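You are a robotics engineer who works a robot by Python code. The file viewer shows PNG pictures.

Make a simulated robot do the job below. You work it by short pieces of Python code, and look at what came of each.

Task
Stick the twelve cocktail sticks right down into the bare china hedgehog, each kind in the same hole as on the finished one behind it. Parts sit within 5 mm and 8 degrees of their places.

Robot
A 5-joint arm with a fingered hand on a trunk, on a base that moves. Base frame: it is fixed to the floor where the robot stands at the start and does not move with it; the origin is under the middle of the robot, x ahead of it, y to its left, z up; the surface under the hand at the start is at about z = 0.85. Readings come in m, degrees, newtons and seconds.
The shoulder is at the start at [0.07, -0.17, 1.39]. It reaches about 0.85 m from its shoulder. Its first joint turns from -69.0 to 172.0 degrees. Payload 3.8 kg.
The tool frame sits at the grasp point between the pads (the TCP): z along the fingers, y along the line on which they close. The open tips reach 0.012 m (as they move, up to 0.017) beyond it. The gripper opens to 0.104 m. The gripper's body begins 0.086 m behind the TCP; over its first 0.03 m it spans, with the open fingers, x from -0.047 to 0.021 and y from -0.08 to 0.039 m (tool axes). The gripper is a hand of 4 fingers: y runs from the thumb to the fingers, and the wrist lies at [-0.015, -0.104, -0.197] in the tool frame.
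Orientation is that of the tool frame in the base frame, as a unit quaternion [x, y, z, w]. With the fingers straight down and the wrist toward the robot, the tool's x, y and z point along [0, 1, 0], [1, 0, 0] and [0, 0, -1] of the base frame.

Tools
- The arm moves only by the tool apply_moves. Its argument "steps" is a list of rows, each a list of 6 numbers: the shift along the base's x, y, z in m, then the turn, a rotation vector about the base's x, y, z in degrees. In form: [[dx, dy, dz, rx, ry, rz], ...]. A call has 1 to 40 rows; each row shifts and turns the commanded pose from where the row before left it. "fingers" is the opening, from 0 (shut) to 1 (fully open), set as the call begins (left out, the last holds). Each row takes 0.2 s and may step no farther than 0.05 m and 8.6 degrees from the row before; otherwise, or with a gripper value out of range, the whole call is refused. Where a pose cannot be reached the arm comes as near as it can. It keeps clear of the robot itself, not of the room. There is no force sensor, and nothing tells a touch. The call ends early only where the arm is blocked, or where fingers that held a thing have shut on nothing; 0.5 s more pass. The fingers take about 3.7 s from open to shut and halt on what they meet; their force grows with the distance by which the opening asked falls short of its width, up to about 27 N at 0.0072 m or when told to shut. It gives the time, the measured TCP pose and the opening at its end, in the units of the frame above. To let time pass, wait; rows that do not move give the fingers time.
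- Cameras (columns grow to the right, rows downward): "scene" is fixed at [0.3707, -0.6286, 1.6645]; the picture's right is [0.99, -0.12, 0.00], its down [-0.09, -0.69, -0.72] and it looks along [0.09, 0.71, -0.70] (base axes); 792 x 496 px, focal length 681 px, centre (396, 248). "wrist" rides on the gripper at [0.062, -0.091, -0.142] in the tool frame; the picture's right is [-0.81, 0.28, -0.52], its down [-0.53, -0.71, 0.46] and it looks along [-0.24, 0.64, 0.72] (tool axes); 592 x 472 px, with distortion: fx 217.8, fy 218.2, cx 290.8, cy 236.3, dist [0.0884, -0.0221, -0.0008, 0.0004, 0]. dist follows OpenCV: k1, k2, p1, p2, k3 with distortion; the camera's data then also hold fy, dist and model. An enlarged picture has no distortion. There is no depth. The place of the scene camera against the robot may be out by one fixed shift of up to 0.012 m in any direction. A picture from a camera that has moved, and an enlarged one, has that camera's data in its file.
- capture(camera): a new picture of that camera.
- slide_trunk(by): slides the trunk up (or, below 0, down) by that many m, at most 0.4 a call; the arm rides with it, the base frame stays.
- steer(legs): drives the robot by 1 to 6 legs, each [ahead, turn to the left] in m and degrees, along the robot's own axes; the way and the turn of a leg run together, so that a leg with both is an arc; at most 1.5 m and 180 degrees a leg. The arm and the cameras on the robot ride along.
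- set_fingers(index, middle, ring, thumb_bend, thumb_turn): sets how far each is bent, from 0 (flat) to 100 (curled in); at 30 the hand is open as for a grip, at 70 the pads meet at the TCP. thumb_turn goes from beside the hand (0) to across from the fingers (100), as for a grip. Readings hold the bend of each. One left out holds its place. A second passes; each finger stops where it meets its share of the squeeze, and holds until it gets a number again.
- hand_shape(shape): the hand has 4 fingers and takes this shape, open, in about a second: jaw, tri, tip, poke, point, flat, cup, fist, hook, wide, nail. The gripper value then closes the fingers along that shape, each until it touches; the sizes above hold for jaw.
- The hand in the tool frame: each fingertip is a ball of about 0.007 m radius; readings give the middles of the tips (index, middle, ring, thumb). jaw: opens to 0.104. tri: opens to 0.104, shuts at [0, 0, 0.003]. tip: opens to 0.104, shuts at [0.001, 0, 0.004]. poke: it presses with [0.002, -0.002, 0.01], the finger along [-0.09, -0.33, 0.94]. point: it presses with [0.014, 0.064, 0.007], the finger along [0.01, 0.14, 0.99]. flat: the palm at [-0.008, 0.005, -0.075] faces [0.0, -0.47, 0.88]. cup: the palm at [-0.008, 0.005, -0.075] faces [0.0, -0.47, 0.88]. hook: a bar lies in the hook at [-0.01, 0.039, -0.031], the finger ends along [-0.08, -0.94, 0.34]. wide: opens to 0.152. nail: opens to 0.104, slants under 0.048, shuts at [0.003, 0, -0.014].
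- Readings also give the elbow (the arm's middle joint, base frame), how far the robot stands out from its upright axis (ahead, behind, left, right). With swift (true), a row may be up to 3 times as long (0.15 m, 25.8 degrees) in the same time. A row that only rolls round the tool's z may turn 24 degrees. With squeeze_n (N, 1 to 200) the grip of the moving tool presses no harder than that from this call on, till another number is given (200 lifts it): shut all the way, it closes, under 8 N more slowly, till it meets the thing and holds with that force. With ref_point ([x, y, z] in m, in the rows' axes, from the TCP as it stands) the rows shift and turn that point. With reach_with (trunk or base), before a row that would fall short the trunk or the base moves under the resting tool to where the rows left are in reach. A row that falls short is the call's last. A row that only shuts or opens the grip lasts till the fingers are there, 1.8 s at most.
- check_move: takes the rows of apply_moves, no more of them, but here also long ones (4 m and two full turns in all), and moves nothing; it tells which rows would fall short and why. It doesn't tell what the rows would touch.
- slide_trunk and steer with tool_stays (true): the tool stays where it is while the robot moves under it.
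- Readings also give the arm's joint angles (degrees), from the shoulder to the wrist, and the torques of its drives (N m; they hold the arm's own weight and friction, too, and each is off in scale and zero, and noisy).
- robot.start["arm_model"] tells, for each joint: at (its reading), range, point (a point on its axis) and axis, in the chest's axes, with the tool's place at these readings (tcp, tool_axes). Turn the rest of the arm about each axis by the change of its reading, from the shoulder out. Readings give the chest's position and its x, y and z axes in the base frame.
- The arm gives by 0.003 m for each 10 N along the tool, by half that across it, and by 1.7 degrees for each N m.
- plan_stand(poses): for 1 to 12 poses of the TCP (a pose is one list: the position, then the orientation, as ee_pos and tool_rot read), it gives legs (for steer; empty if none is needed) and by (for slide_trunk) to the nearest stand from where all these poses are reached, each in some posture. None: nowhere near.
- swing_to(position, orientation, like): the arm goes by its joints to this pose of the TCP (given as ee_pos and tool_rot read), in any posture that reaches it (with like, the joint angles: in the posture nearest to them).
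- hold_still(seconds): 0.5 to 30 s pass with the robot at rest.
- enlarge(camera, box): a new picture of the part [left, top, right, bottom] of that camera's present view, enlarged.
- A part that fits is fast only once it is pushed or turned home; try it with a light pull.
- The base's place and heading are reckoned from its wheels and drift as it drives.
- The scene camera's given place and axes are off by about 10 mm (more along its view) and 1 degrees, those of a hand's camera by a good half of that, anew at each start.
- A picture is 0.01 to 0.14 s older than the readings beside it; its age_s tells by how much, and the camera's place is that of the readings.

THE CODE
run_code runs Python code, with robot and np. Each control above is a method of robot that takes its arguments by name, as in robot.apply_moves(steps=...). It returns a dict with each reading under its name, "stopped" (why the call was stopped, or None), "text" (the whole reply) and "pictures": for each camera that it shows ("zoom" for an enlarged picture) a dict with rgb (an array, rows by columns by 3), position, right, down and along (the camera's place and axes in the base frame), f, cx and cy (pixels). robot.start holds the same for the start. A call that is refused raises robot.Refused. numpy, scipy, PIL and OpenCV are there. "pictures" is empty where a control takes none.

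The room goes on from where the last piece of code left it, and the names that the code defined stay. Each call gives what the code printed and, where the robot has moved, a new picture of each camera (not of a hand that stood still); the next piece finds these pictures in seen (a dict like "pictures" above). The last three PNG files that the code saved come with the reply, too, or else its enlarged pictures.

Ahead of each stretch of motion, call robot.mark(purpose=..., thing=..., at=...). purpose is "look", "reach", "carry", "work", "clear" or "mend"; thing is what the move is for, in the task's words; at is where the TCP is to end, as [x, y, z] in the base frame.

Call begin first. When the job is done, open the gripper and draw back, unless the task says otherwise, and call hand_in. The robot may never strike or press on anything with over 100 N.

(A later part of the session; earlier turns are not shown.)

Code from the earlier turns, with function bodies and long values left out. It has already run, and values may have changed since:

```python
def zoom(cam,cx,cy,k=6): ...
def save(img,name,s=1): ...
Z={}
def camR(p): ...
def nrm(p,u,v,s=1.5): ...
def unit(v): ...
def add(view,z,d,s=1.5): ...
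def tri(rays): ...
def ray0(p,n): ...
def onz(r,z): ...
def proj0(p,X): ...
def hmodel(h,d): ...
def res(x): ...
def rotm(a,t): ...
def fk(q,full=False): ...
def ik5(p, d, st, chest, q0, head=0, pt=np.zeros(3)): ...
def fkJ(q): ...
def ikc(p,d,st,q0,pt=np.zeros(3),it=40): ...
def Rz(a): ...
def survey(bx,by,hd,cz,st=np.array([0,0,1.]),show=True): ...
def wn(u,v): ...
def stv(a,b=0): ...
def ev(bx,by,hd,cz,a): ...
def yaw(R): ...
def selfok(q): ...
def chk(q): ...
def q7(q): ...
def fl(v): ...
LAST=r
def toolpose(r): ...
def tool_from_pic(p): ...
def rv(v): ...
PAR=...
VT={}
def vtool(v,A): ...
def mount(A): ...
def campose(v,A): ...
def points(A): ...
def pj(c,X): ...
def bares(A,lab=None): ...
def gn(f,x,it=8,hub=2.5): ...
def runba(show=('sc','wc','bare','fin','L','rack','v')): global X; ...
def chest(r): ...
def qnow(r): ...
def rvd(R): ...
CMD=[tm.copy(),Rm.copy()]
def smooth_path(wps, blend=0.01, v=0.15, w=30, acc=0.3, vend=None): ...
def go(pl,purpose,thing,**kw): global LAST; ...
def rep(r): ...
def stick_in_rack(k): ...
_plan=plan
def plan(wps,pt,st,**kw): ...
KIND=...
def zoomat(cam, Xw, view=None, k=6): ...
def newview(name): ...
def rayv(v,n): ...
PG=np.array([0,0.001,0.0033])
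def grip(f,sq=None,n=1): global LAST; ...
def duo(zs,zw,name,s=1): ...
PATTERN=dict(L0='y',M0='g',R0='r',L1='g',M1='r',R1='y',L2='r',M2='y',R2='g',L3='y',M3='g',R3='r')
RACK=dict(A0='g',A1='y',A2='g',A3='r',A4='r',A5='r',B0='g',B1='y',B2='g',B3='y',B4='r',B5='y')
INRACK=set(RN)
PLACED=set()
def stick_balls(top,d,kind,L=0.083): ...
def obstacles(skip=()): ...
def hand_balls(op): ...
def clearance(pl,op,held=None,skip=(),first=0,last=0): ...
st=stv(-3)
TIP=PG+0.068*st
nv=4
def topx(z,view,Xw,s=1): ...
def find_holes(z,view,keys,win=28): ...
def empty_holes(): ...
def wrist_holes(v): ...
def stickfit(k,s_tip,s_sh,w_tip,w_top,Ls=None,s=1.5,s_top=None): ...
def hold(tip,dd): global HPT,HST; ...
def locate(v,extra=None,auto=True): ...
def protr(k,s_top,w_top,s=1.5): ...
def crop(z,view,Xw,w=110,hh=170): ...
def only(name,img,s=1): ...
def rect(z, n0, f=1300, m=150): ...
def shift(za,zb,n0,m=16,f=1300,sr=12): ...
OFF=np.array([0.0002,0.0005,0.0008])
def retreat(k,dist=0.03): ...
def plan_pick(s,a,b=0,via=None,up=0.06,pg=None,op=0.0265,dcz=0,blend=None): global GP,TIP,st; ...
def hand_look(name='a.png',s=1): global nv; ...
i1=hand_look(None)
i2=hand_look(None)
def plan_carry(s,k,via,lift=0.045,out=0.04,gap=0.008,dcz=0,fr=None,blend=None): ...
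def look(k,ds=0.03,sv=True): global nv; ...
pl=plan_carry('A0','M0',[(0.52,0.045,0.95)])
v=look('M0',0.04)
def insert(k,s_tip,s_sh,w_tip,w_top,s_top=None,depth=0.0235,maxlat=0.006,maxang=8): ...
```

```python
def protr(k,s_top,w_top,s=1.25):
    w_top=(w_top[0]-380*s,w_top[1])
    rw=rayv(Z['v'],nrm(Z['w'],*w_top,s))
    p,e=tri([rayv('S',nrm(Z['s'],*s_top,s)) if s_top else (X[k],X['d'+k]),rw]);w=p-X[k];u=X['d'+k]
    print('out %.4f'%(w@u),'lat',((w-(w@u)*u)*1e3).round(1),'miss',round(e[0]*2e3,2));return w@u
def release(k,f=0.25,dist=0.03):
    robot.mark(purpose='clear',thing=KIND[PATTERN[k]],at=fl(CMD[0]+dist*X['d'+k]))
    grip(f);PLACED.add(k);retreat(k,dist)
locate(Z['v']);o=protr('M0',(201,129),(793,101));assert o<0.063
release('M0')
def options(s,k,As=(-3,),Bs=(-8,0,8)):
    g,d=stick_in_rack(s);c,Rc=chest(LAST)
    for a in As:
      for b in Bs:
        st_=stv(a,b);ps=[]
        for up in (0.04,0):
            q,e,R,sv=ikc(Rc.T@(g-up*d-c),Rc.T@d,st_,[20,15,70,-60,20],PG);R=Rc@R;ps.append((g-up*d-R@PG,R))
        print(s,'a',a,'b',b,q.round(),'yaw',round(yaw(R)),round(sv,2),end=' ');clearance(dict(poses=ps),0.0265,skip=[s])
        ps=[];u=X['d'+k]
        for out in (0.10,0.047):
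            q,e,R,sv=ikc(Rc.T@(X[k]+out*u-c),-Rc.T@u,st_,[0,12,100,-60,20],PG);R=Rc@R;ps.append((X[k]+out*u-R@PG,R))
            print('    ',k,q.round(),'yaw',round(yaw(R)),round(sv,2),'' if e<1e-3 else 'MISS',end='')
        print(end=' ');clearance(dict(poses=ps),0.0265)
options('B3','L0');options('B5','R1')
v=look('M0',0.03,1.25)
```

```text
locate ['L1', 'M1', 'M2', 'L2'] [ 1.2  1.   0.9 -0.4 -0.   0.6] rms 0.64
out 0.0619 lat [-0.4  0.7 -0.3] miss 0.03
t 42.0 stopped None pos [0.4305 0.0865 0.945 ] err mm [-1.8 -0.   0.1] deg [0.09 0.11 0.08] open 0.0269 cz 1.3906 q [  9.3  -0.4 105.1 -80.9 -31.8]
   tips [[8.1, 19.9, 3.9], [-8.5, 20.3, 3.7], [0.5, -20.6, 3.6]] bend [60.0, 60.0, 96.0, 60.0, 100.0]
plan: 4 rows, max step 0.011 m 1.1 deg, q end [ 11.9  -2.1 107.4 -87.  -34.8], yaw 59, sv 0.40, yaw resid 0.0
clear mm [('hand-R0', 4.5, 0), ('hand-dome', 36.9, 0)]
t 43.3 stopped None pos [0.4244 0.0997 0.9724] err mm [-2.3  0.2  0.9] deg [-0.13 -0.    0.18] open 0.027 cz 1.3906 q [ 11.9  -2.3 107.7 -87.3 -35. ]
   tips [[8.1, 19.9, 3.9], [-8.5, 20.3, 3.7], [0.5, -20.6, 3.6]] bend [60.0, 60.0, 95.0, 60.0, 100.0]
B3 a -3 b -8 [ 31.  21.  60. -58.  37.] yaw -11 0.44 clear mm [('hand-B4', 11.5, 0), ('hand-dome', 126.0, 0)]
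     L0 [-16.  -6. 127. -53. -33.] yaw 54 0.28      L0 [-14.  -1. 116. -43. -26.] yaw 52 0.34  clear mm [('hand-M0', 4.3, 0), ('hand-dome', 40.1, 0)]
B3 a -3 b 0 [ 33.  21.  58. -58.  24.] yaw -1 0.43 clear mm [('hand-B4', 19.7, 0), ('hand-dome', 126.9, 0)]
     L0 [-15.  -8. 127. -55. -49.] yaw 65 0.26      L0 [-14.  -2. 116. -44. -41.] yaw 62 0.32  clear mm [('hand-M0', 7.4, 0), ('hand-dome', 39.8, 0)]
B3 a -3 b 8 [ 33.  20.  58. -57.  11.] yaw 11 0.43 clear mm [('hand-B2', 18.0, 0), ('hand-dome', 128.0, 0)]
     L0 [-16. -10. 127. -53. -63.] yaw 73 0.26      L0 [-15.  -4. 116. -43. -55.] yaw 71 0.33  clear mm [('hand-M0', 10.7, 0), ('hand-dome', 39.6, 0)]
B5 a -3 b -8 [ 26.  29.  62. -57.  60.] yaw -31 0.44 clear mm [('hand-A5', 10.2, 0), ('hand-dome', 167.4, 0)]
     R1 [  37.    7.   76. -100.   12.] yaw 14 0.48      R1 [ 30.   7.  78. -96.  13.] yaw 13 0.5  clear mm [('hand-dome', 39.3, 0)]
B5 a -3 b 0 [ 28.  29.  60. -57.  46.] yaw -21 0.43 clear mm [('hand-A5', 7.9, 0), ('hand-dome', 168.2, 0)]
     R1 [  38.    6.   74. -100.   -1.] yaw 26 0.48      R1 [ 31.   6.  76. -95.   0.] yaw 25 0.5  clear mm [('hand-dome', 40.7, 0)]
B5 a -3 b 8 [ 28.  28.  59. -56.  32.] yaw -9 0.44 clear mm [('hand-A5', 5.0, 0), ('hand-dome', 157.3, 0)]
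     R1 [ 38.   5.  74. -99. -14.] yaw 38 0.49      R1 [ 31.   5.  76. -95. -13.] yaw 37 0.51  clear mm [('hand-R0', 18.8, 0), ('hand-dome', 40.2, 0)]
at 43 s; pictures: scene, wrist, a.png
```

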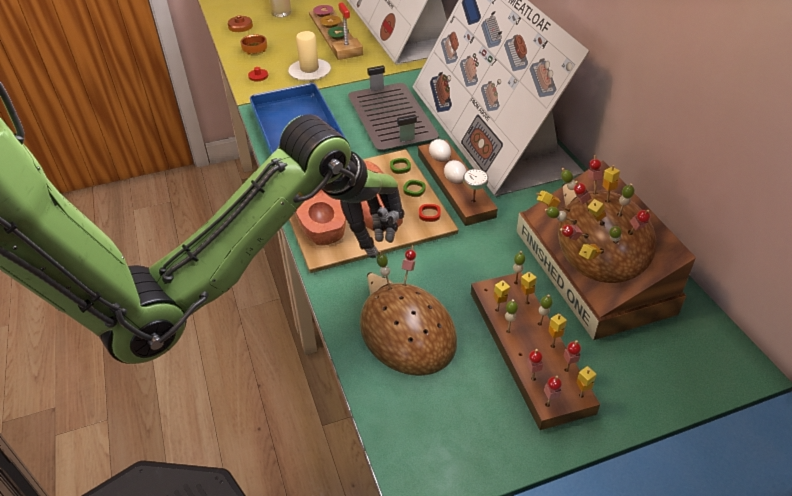

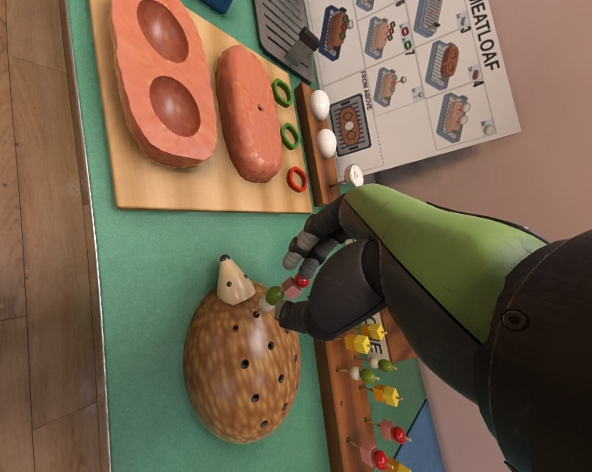

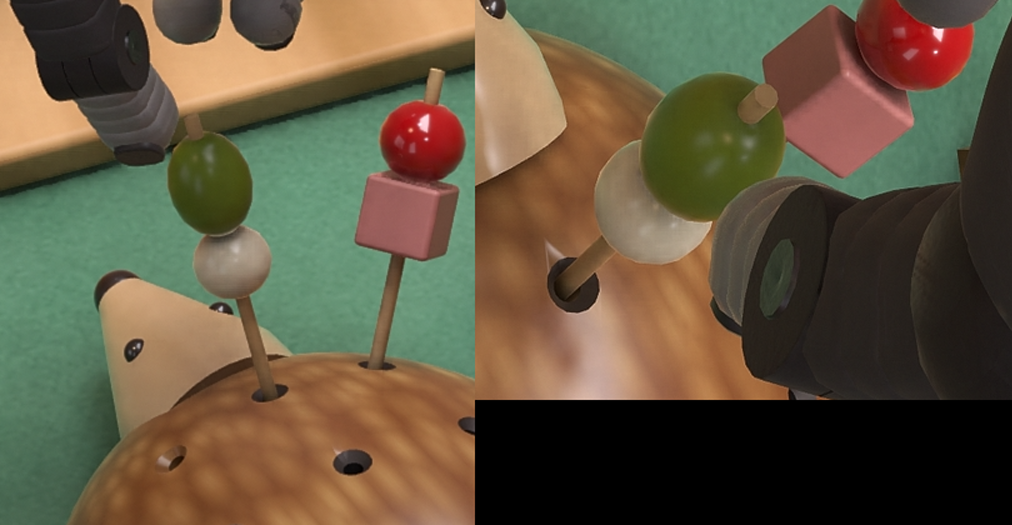

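```python
OFF=np.array([-0.0002,0.0003,0.0008])
pl=plan_pick('B3',-2,6,pg=[0,0,0.0035],up=0.055)
go(pl,'reach',KIND['y'])
i1=hand_look(None)
grip(0,8);i2=hand_look(None);save(np.vstack([i1,i2]),'a.png')
```

```text
plan: 17 rows, max step 0.026 m 6.0 deg, q end [ 34.3  20.3  55.7 -57.5  13.6], yaw 7, sv 0.41, yaw resid -0.0
clear mm [('hand-M0', 13.3, 0), ('hand-B2', 19.9, 16), ('hand-dome', 64.8, 1)]
t 47.0 stopped None pos [ 0.6582 -0.0483  0.9279] err mm [-0.6  1.3  0.9] deg [ 0.01 -0.05 -0.02] open 0.027 cz 1.3906 q [ 34.4  20.2  56.  -57.9  13.7]
   tips [[8.1, 19.9, 3.9], [-8.5, 20.3, 3.7], [0.5, -20.6, 3.6]] bend [60.0, 60.0, 95.0, 60.0, 100.0]
t 48.5 stopped None pos [ 0.6581 -0.0483  0.9281] err mm [-0.7  1.3  1.1] deg [ 0.01 -0.05 -0.02] open 0.0131 cz 1.3906 q [ 34.4  20.2  56.  -57.9  13.7]
   tips [[8.3, 11.7, 3.7], [-9.1, 13.4, 4.0], [1.1, -14.2, 3.2]] bend [66.0, 65.0, 98.0, 65.0, 100.0]
at 49 s; pictures: scene, wrist, a.png
```

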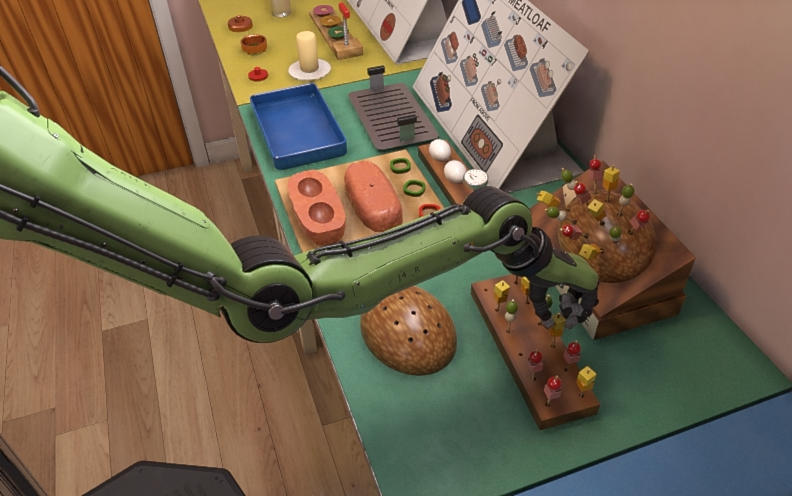

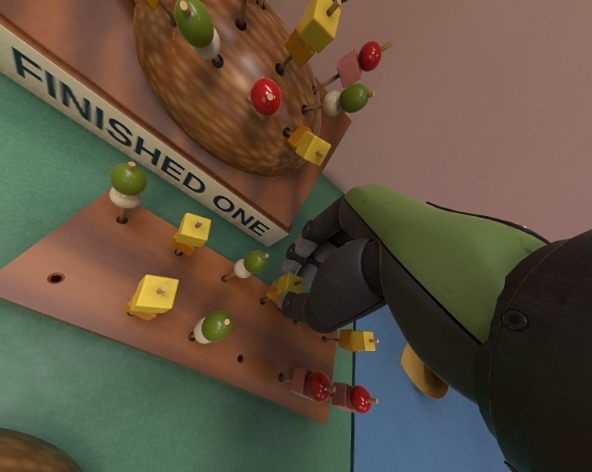

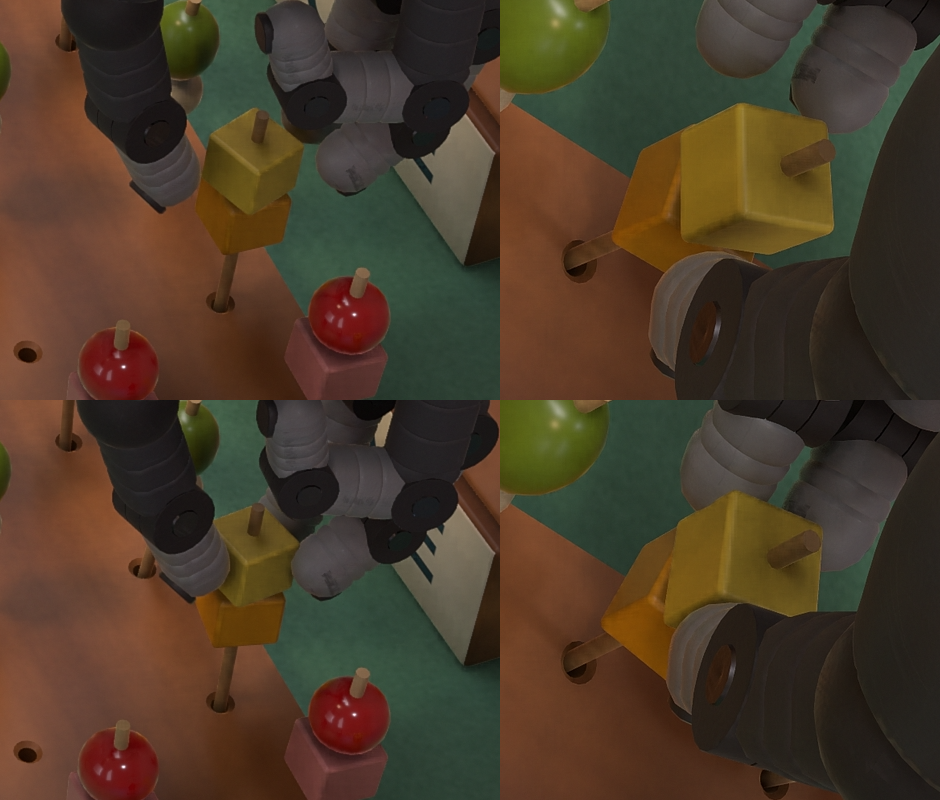

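```python
pl=plan_carry('B3','L0',[(0.575,-0.05,0.955),(0.47,0.0,0.955)],lift=0.06,out=0.028,fr=[0.15,0.55])
print(np.array(pl['qs'])[-6:].round())
go(pl,'carry',KIND['y']);v=look('L0',0.04);locate(v)
```

```text
plan: 21 rows, max step 0.026 m 7.1 deg, q end [-14.4  -6.7 122.2 -51.9 -58.1], yaw 71, sv 0.25, yaw resid 0.0
clear mm [('hand-B2', 16.0, 0), ('stick-B2', 17.9, 1), ('stick-dome', 23.0, 18), ('hand-dome', 131.1, 0)]
[[ -7.   6. 127. -66. -29.]
 [-10.   1. 127. -63. -39.]
 [-12.  -3. 127. -59. -50.]
 [-14.  -7. 126. -56. -58.]
 [-15.  -7. 123. -53. -59.]
 [-14.  -7. 122. -52. -58.]]
t 53.2 stopped None pos [0.373  0.0745 0.9643] err mm [-0.4  1.3  1.7] deg [-0.16  0.08  0.29] open 0.0116 cz 1.3906 q [-14.4  -7.  122.5 -52.3 -58.6]
   tips [[8.7, 11.7, 3.8], [-8.1, 14.2, 4.3], [0.8, -12.8, 3.1]] bend [66.0, 65.0, 100.0, 66.0, 100.0]
locate ['L1', 'L2'] [ 1.4  1.1  1.1  0.1 -0.9  1.4] rms 0.95
at 53 s; pictures: scene, wrist, s.png, w.png
```

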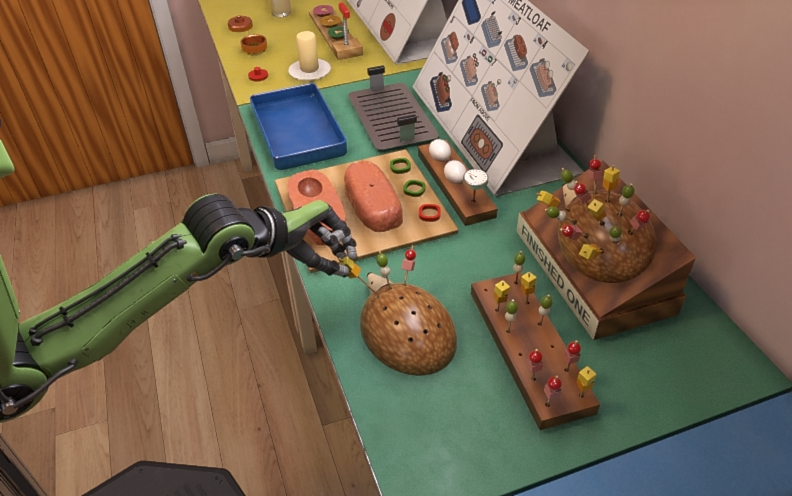

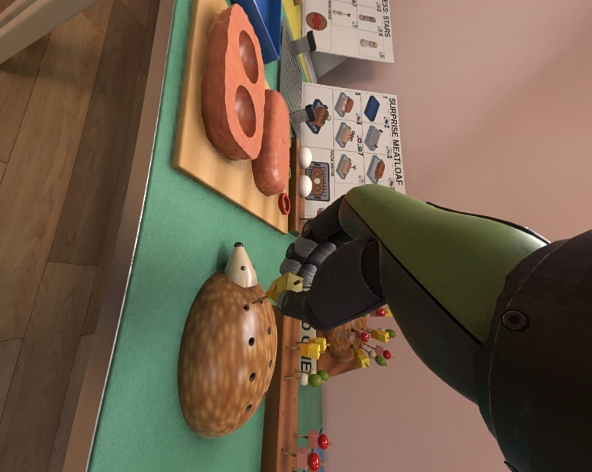

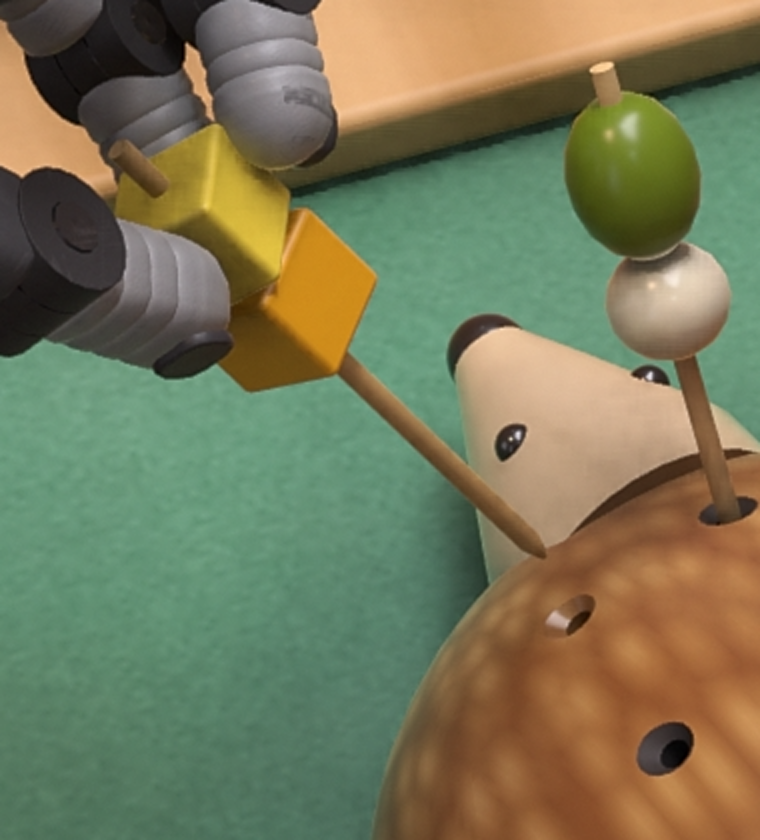

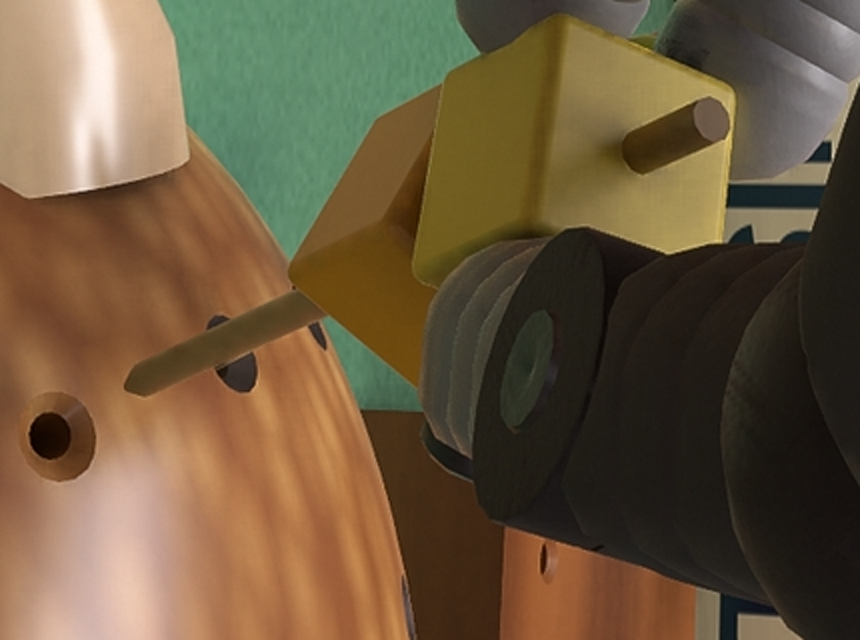

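```python
def relocate(k,p):
    v=Z['v'];VT.pop(v,None);locate(v,{k:(p[0]*0.75,p[1]*0.75)})
relocate('L0',(58,436))
insert('L0',(545,555),(347,367),(127,386),(711,120),s_top=(117,150))
```

```text
locate ['L1', 'L2', 'L0'] [ 2.1  1.   0.7 -0.2 -1.   1.8] rms 1.01
res [-0.6 -0.6  0.3 -1.6 -0.3 -0.4  0.6 -1.2  0.8  0.8] len 0.0837 gap 0.0082 lat mm [1.85 2.91 0.7 ] angle 1.90
in tool tip [ 0.0072 -0.0013  0.0725] dir [ 0.0829 -0.0136  0.9965] item [ 0.0015 -0.0003  0.0038] true-cmd [0.35 1.23 2.29] [-0.12 -0.14  0.23]
plan: 8 rows, max step 0.005 m 0.9 deg, q end [-12.5  -3.2 116.2 -48.7 -52.7], yaw 69, sv 0.24, yaw resid -0.1
clear mm [('hand-M0', 7.9, 7), ('hand-dome', 37.7, 7)]
t 55.2 stopped None pos [0.3881 0.0688 0.9396] err mm [-2.3  2.   2.9] deg [ 0.14 -0.07  0.07] open 0.0117 cz 1.3898 q [-12.5  -3.4 116.6 -49.1 -52.9]
   tips [[8.7, 11.7, 3.8], [-8.1, 14.2, 4.3], [0.8, -12.8, 3.1]] bend [66.0, 65.0, 100.0, 66.0, 100.0]
torques [1.51, -0.24, 0.11, 4.41, 0.05, 0.97, -0.02]
at 55 s; pictures: scene, wrist, a.png
```

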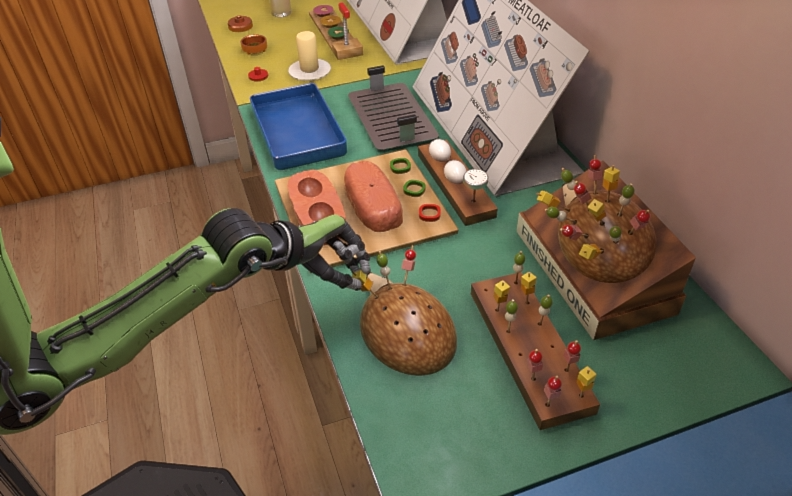

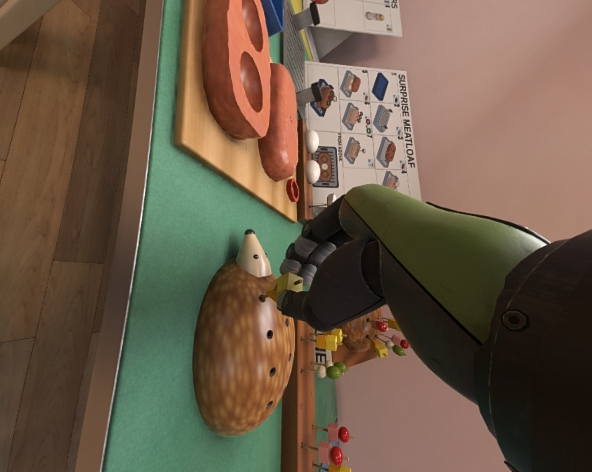

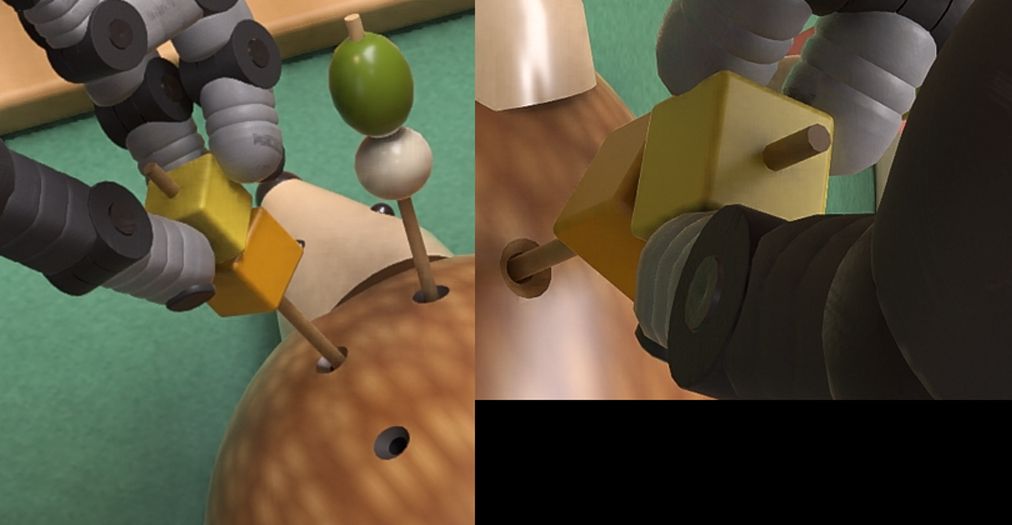

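```python
def relocate2(k,p,s=1.25): relocate(k,((p[0]-380*s)/s*2,p[1]/s*2))
relocate2('L0',(526,268));o=protr('L0',(149,168),(819,138));assert o<0.063
release('L0')
options('B5','R1',(2,6),(-6,-11))
```

```text
locate ['L1', 'L2', 'L0'] [ 1.5  0.7  1.   1.7 -0.  -0.2] rms 0.85
out 0.0616 lat [ 0.4 -0.1  0.3] miss 0.14
t 56.6 stopped None pos [0.3895 0.067  0.9372] err mm [-0.9  0.2  0.5] deg [0.16 0.04 0.07] open 0.0248 cz 1.39 q [-12.5  -3.4 116.4 -49.  -52.9]
   tips [[9.1, 19.5, 3.8], [-7.9, 20.6, 4.2], [-0.3, -20.4, 3.3]] bend [60.0, 60.0, 96.0, 61.0, 100.0]
plan: 4 rows, max step 0.011 m 1.0 deg, q end [-13.5  -6.3 122.2 -55.  -57.7], yaw 72, sv 0.26, yaw resid -0.0
clear mm [('hand-M0', 8.7, 0), ('hand-dome', 38.8, 0)]
t 57.9 stopped None pos [0.3707 0.0716 0.9594] err mm [-1.2 -0.1 -0.6] deg [ 0.09 -0.01  0.22] open 0.0249 cz 1.39 q [-13.6  -6.7 122.2 -54.8 -58.3]
   tips [[9.1, 19.5, 3.8], [-7.9, 20.6, 4.2], [-0.3, -20.4, 3.3]] bend [60.0, 60.0, 95.0, 61.0, 100.0]
B5 a 2 b -6 [ 31.  29.  56. -63.  61.] yaw -37 0.39 clear mm [('hand-A5', 14.7, 0), ('hand-B4', 19.6, 0), ('hand-dome', 171.9, 0)]
     R1 [  41.    6.   68. -102.    9.] yaw 15 0.42      R1 [ 34.   7.  71. -98.  11.] yaw 14 0.44  clear mm [('hand-dome', 38.0, 0)]
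B5 a 2 b -11 [ 29.  29.  58. -62.  69.] yaw -42 0.4 clear mm [('hand-A5', 15.7, 0), ('hand-B4', 17.6, 0), ('hand-dome', 171.2, 0)]
     R1 [  39.    7.   71. -102.   18.] yaw 7 0.44      R1 [ 33.   7.  74. -98.  20.] yaw 6 0.46  clear mm [('hand-dome', 37.2, 0)]
B5 a 6 b -6 [ 35.  28.  51. -67.  66.] yaw -44 0.33 clear mm [('hand-B4', 17.0, 0), ('hand-A5', 18.2, 0), ('hand-dome', 174.1, 0)]
     R1 [  44.    6.   62. -103.   10.] yaw 14 0.37      R1 [ 37.   7.  66. -99.  11.] yaw 13 0.39  clear mm [('hand-dome', 36.6, 0)]
B5 a 6 b -11 [ 33.  28.  54. -67.  75.] yaw -50 0.36 clear mm [('hand-B4', 15.0, 0), ('hand-A5', 18.3, 0), ('hand-dome', 174.1, 0)]
     R1 [  42.    7.   66. -103.   19.] yaw 5 0.39      R1 [  35.    7.   69. -100.   21.] yaw 3 0.41  clear mm [('hand-dome', 35.8, 0)]
at 58 s; pictures: scene, wrist, 277_zoom.png, 278_zoom.png
```

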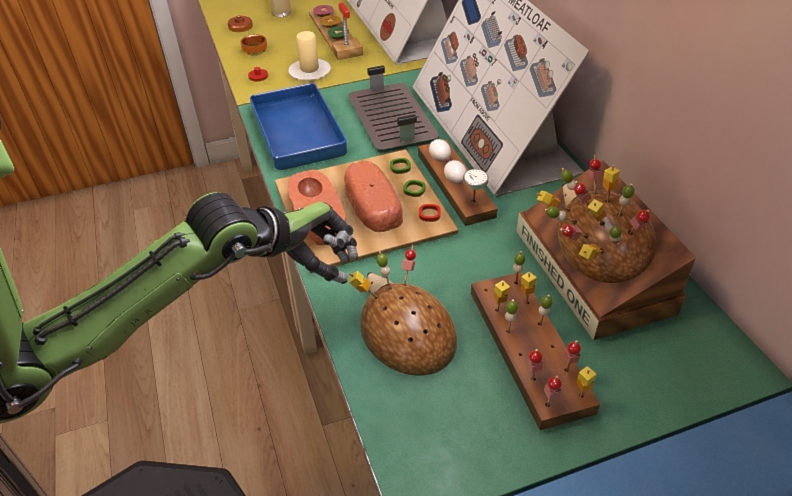

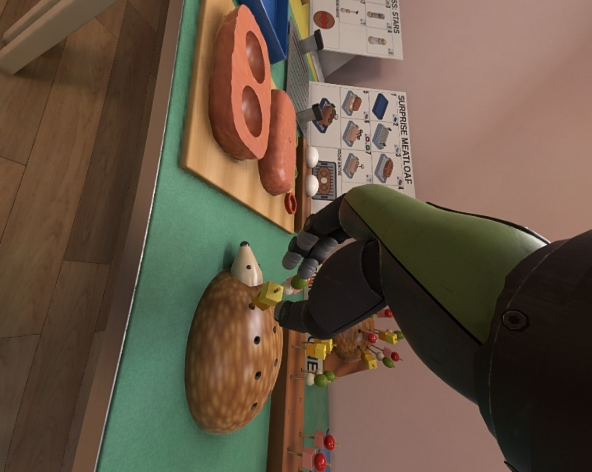

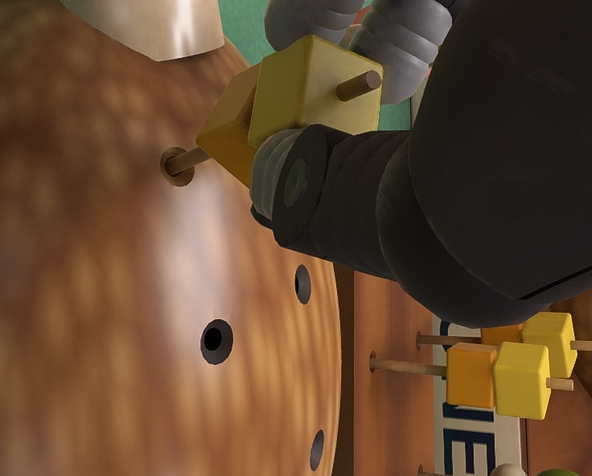

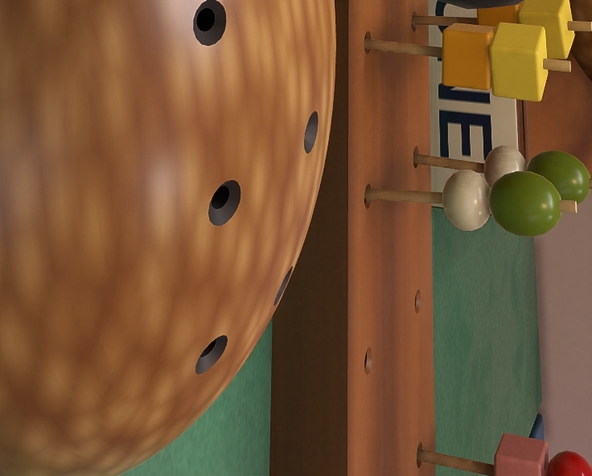

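```python
def plan(wps,pt,st,**kw):
    kw=dict(kw)
    for i in range(6):
        pl=_plan(wps,pt,st,check=False,**kw);m=np.linalg.norm(np.array(pl['rows'])[:,3:],axis=1).max()
        if m<8.3: break
        f=8.0/m;kw['v']=kw.get('v',0.15)*f;kw['w']=kw.get('w',30)*f
    tx=robot.check_move(steps=pl['rows'])['text'].split('\n')[0]
    if 'every row is in reach' not in tx: raise Exception(tx)
    return pl
import io,contextlib,re
_clear=clearance
def clearance(pl,op,*a,**kw):
    b=io.StringIO()
    with contextlib.redirect_stdout(b): _clear(pl,op,*a,**kw)
    print(b.getvalue(),end='');pl['clear']=eval(b.getvalue()[9:])[0][1]
OFF=np.array([0.0,0.0007,0.001])
g,d=stick_in_rack('B5')
pl=plan_pick('B5',5,-8,pg=[0,0,0.0035],via=[((0.375,0.045,1.005),0.1),((0.54,-0.06,1.015),0.6),(g-OFF-0.055*d,1)],blend=[0.035,0.06,(0.035,0.026)])
assert pl['clear']>3
go(pl,'reach',KIND['y'])
i1=hand_look(None)
grip(0,8);i2=hand_look(None);save(np.vstack([i1,i2]),'a.png')
```

```text
plan: 23 rows, max step 0.024 m 9.0 deg, q end [ 33.3  28.3  52.7 -65.5  68.2], yaw -45, sv 0.09, yaw resid 0.0
plan: 25 rows, max step 0.022 m 8.0 deg, q end [ 33.3  28.3  52.7 -65.5  68.2], yaw -45, sv 0.09, yaw resid 0.0
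clear mm [('hand-L0', 14.6, 0), ('hand-A5', 17.6, 24), ('hand-B4', 17.7, 24), ('hand-dome', 69.1, 0)]
t 63.2 stopped None pos [ 0.6664 -0.1437  0.9275] err mm [-1.1  0.5  0.2] deg [-0.02  0.15 -0.03] open 0.0249 cz 1.39 q [ 33.3  28.2  52.9 -65.9  68.1]
   tips [[9.1, 19.5, 3.8], [-7.9, 20.6, 4.2], [-0.3, -20.4, 3.3]] bend [60.0, 60.0, 95.0, 61.0, 100.0]
t 64.7 stopped None pos [ 0.6668 -0.143   0.9273] err mm [-0.7  1.2  0. ] deg [ 0.04  0.3  -0.02] open 0.0115 cz 1.39 q [ 33.2  28.3  53.  -65.9  68.2]
   tips [[9.7, 12.2, 4.3], [-8.7, 13.3, 3.2], [1.5, -12.7, 3.0]] bend [67.0, 66.0, 98.0, 65.0, 100.0]
at 65 s; pictures: scene, wrist, a.png
```

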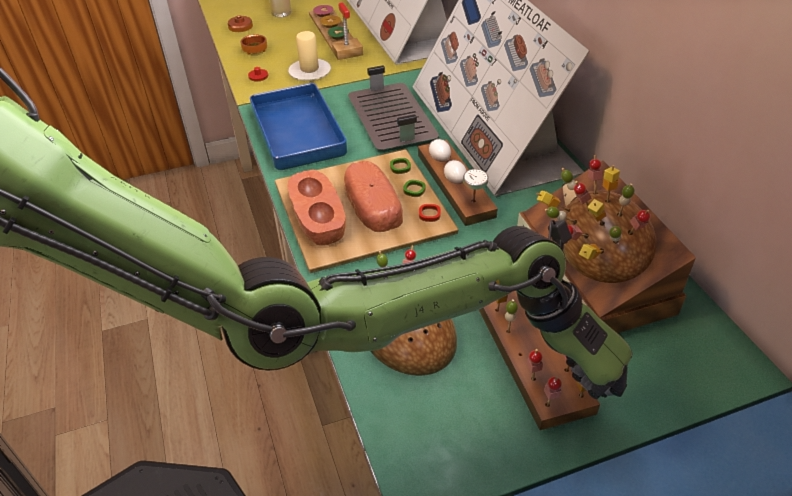

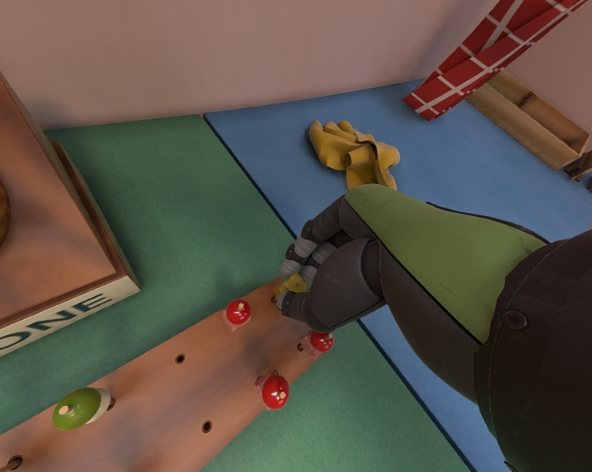

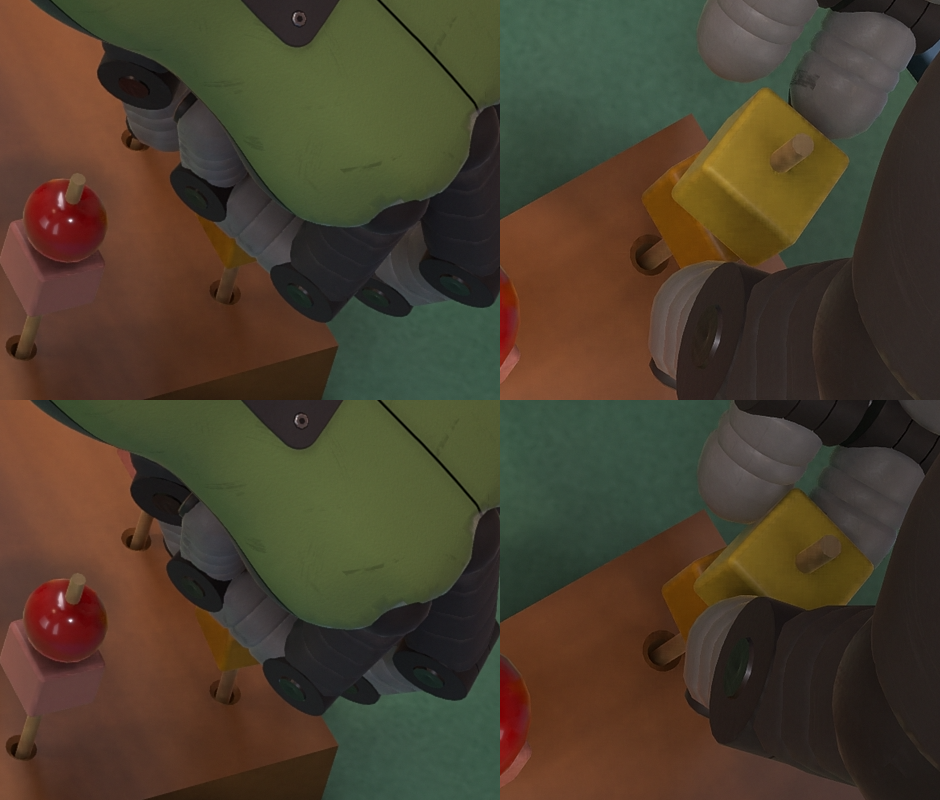

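```python
def intool(u_,v_,p0,nn):
    ct,cr=mount(PAR);n=nrm(Z['w'],u_-500+76,v_-400+38,1);dd=cr@np.r_[n,1];return ct+dd*((p0-ct)@nn)/(dd@nn)
print('top',intool(830,545,GP-0.0147*st,st)+0.0147*st)
cs=[intool(a,b,GP-0.0075*st,st)+0.0075*st for a,b in ((797,488),(876,566),(752,562))]
print(np.array(cs),np.degrees(np.arctan2(*(cs[0]-cs[1])[[1,0]])))
```

```text
top [-0.0023  0.0004  0.0031]
[[ 0.0025  0.0093  0.003 ]
 [-0.0115  0.004   0.0015]
 [ 0.0049 -0.0032  0.0045]] 20.82924008113171
at 65 s; pictures: none, as the robot has not moved
```

```python
GP=np.array([-0.0023,0.0004,0.0033]);st=unit(TIP-GP+[0.0006,0.0005,0]);TIP=GP+0.0685*st
pl=plan_carry('B5','R1',[(0.575,-0.06,0.962)],lift=0.10,out=0.04,fr=[0.5],blend=[(0.022,0.035),0.05,(0.03,0.022)])
assert pl['clear']>3
go(pl,'carry',KIND['y']);v=look('R1',0.04);locate(v)
```

```text
plan: 25 rows, max step 0.023 m 6.8 deg, q end [  39.5    6.3   66.2 -100.7    9.6], yaw 15, sv 0.31, yaw resid 0.1
clear mm [('hand-A5', 19.0, 0), ('stick-dome', 23.8, 22), ('hand-dome', 176.5, 0)]
t 70.2 stopped None pos [0.5065 0.0756 0.9751] err mm [-0.8 -1.6  1. ] deg [ 0.06 -0.12  0.19] open 0.011 cz 1.39 q [  39.2    6.2   66.8 -100.9    9.7]
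   tips [[8.2, 10.9, 2.8], [-8.9, 11.8, 4.1], [-0.1, -12.8, 3.1]] bend [68.0, 66.0, 100.0, 66.0, 100.0]
locate ['L1', 'M1', 'L2', 'M2', 'M3'] [ 1.   0.9 -0.8  0.8 -0.6  0.7] rms 0.57
at 70 s; pictures: scene, wrist, s.png, w.png
```

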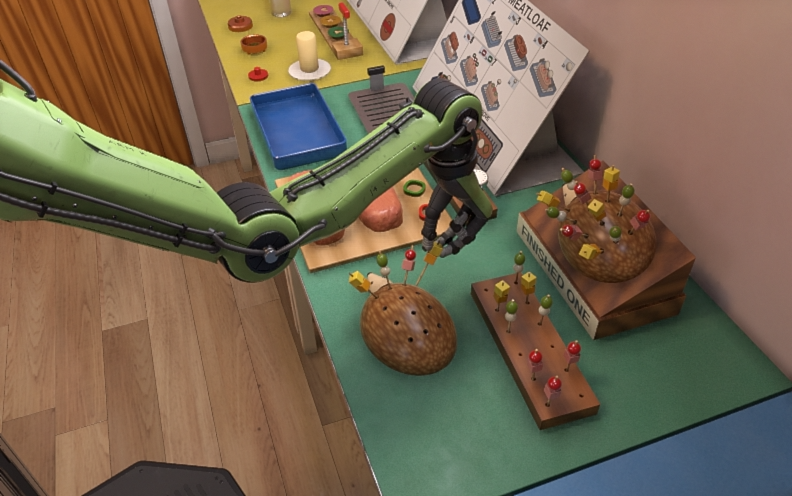

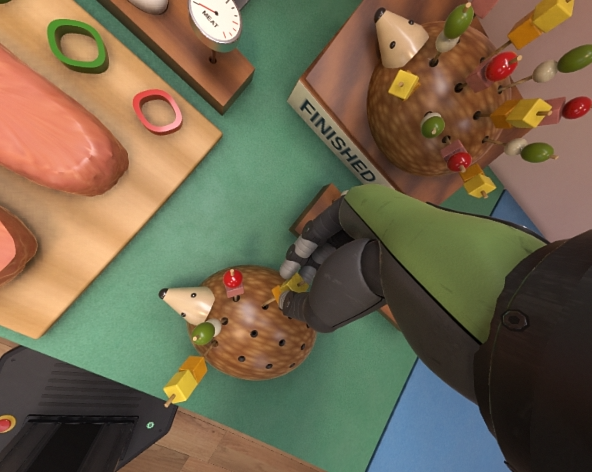

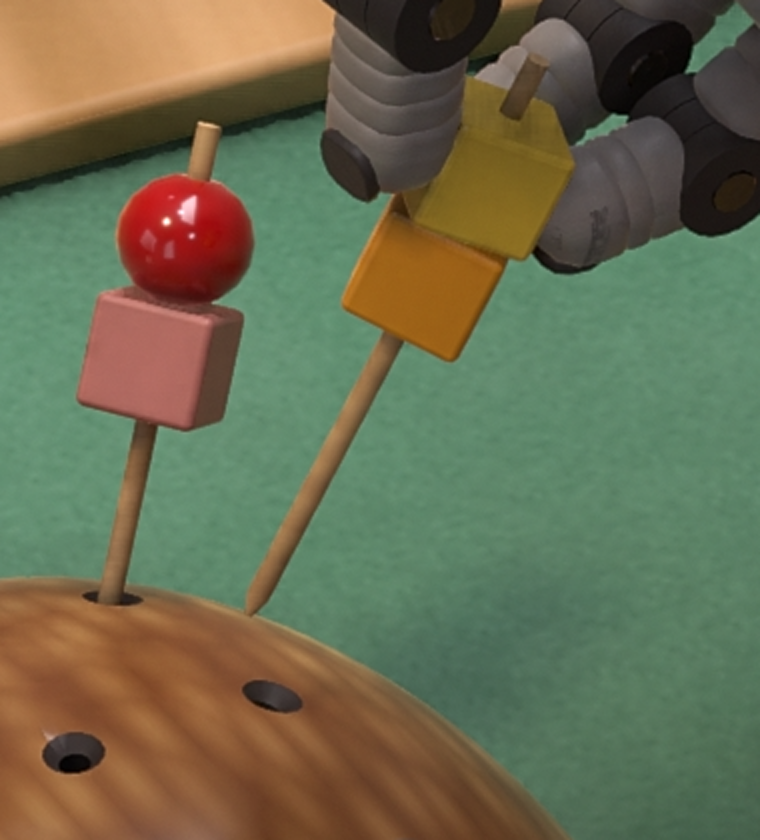

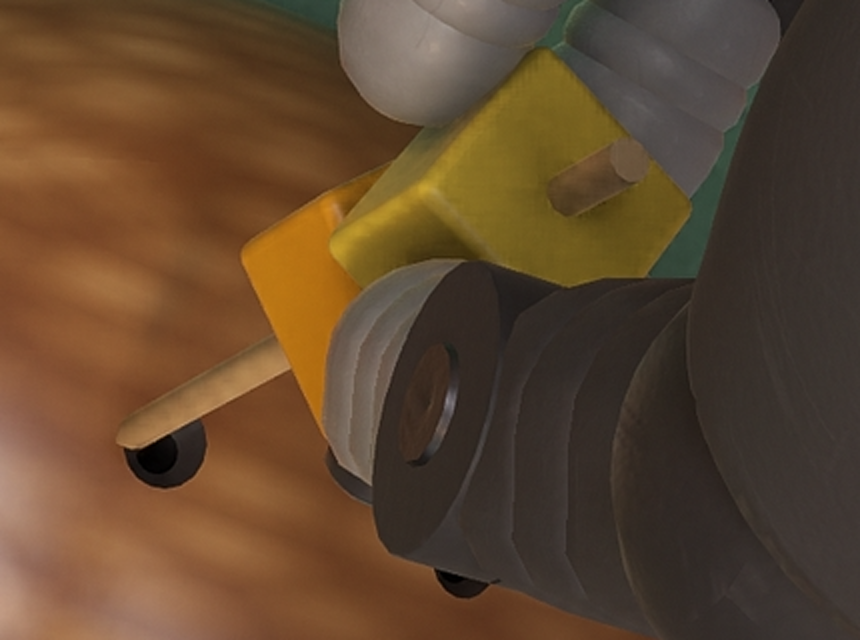

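```python
relocate('R1',(165.5,447))
def align(k,s_tip,s_sh,w_tip,w_top,s_top=None,gap=0.004):
    tip,dd=stickfit(k,s_tip,s_sh,w_tip,w_top,0.0835,2,s_top);hold(tip,dd)
    h,u=X[k],X['d'+k]
    pl=plan([(h+gap*u,-u)],HPT,HST,v=0.03,w=14);clearance(pl,0.01,skip=[k])
    go(pl,'carry',KIND[PATTERN[k]]);v=look(k,0.038);locate(v)
align('R1',(249,613),(392,342),(120,440),(630,160),s_top=(539,60))
```

```text
locate ['L1', 'M1', 'L2', 'M2', 'M3', 'R1'] [ 1.1  1.2 -0.4  0.7 -0.2  0.6] rms 0.65
res [-0.   0.2 -0.   0.2  0.6  0.  -0.6  0.2 -0.1 -0.1] len 0.0835 gap 0.0084 lat mm [-5.14  4.42  0.8 ] angle 6.14
in tool tip [-0.0032  0.0012  0.0718] dir [-0.0109  0.0137  0.9998] item [-0.0025  0.0002  0.003 ] true-cmd [0.56 0.72 0.78] [-0.04  0.05  0.18]
plan: 3 rows, max step 0.002 m 3.9 deg, q end [ 37.1   5.8  70.  -99.1   0.5], yaw 24, sv 0.37, yaw resid -0.1
clear mm [('hand-dome', 63.1, 2)]
t 71.1 stopped None pos [0.5039 0.0761 0.9714] err mm [-0.9 -0.1  0.7] deg [ 0.13  0.11 -0.17] open 0.011 cz 1.39 q [ 36.9   5.7  70.5 -99.4   0.5]
   tips [[8.2, 10.9, 2.8], [-8.9, 11.8, 4.1], [-0.1, -12.8, 3.1]] bend [68.0, 66.0, 100.0, 66.0, 100.0]
locate ['L1', 'M1', 'L2', 'M2', 'M3'] [ 0.7 -0.3  1.4 -1.1  0.1  0.8] rms 0.63
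at 71 s; pictures: scene, wrist, s.png, w.png
```

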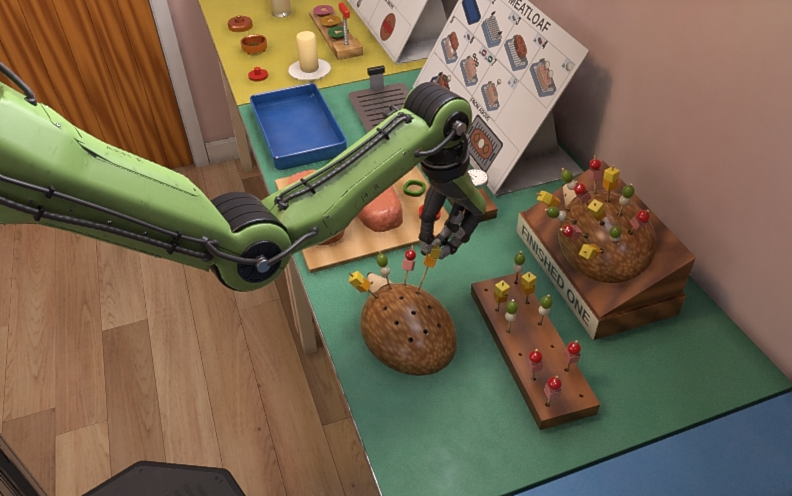

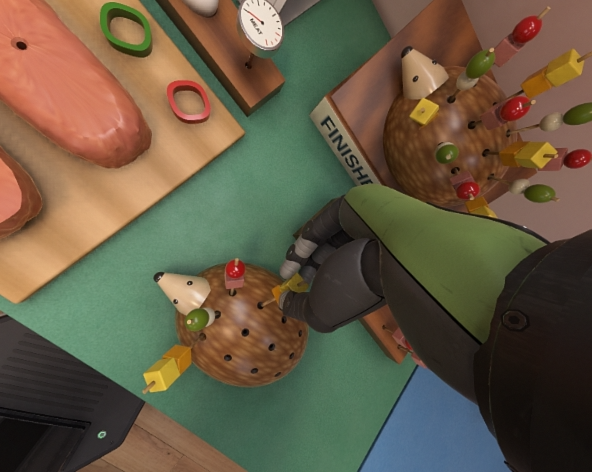

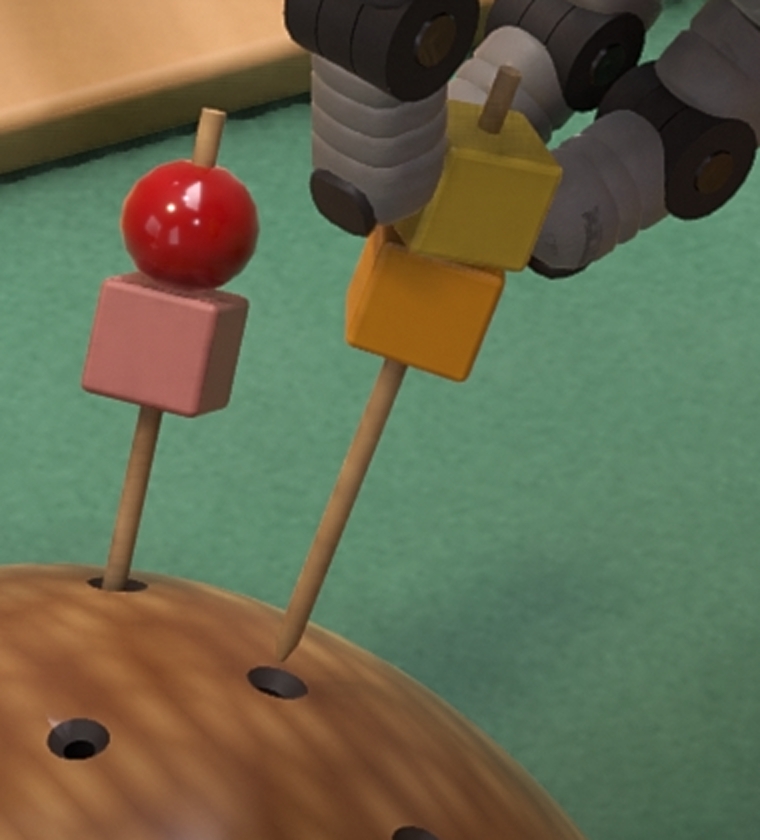

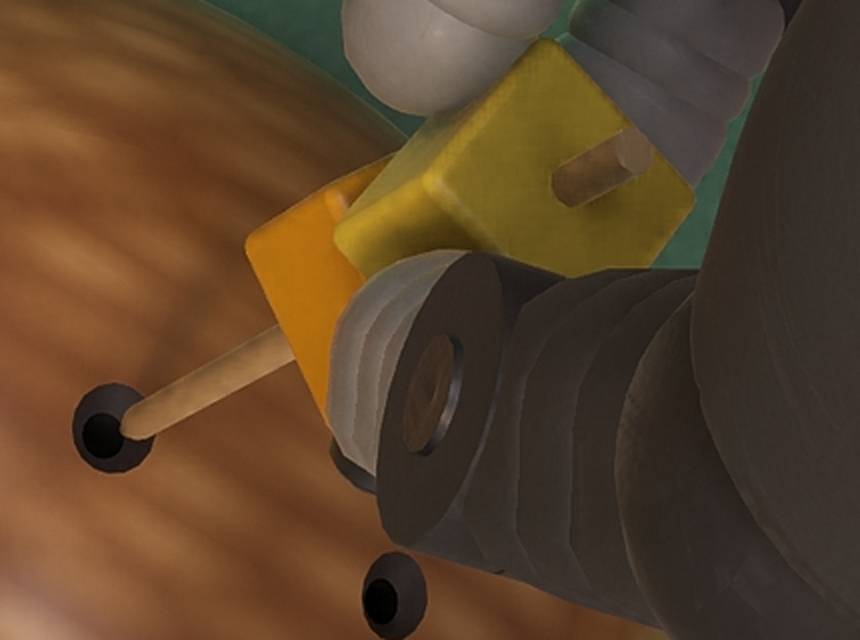

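```python
relocate('R1',(113.5,428))
def insert(k,s_tip,s_sh,w_tip,w_top,s_top=None,depth=0.0235,maxlat=0.007,maxang=8):
    tip,dd=stickfit(k,s_tip,s_sh,w_tip,w_top,0.0835,2,s_top);hold(tip,dd)
    h,u=X[k],X['d'+k];w=tip-h;gap=w@u;lat=np.linalg.norm(w-gap*u)
    assert lat<maxlat and gap>min(0.004,lat) and np.degrees(np.arccos(-dd@u))<maxang
    pl=plan([(h+min(0.003,gap/2)*u,-u,0.02),(h-depth*u,-u,0.025)],HPT,HST,blend=0.002,v=0.025,w=12)
    clearance(pl,0.0265,skip=[k])
    go(pl,'work',KIND[PATTERN[k]]);print('torques',LAST['joint torques'])
    look(k,0.032,1.25)
insert('R1',(282,660),(396,367),(124,430),(634,151),s_top=(511,72))
```

```text
locate ['L1', 'M1', 'L2', 'M2', 'M3', 'R1'] [ 0.8 -0.3  1.5 -1.   0.2  0.6] rms 0.61
res [-0.2 -0.1 -0.2  0.2  0.1 -0.1 -0.6  0.1 -0.1  0.2] len 0.0835 gap 0.0034 lat mm [-0.66 -0.4   0.42] angle 0.04
in tool tip [-0.003   0.001   0.0713] dir [-0.0118  0.0159  0.9998] item [-0.0022 -0.0001  0.0024] true-cmd [-0.32 -0.08  0.1 ] [-0.06  0.14  0.06]
plan: 6 rows, max step 0.005 m 0.1 deg, q end [ 34.    5.9  70.6 -96.6   1. ], yaw 24, sv 0.38, yaw resid -0.1
clear mm [('hand-dome', 37.0, 5)]
t 72.6 stopped None pos [0.4966 0.071  0.9478] err mm [1.4 2.  1.2] deg [0.11 0.08 0.23] open 0.011 cz 1.39 q [ 33.9   5.8  71.  -96.8   0.8]
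   tips [[8.2, 10.9, 2.8], [-8.9, 11.8, 4.1], [-0.1, -12.8, 3.1]] bend [68.0, 66.0, 100.0, 66.0, 100.0]
torques [9.16, 1.75, -0.23, 3.74, 0.01, 0.01, 0.04]
at 73 s; pictures: scene, wrist, a.png
```

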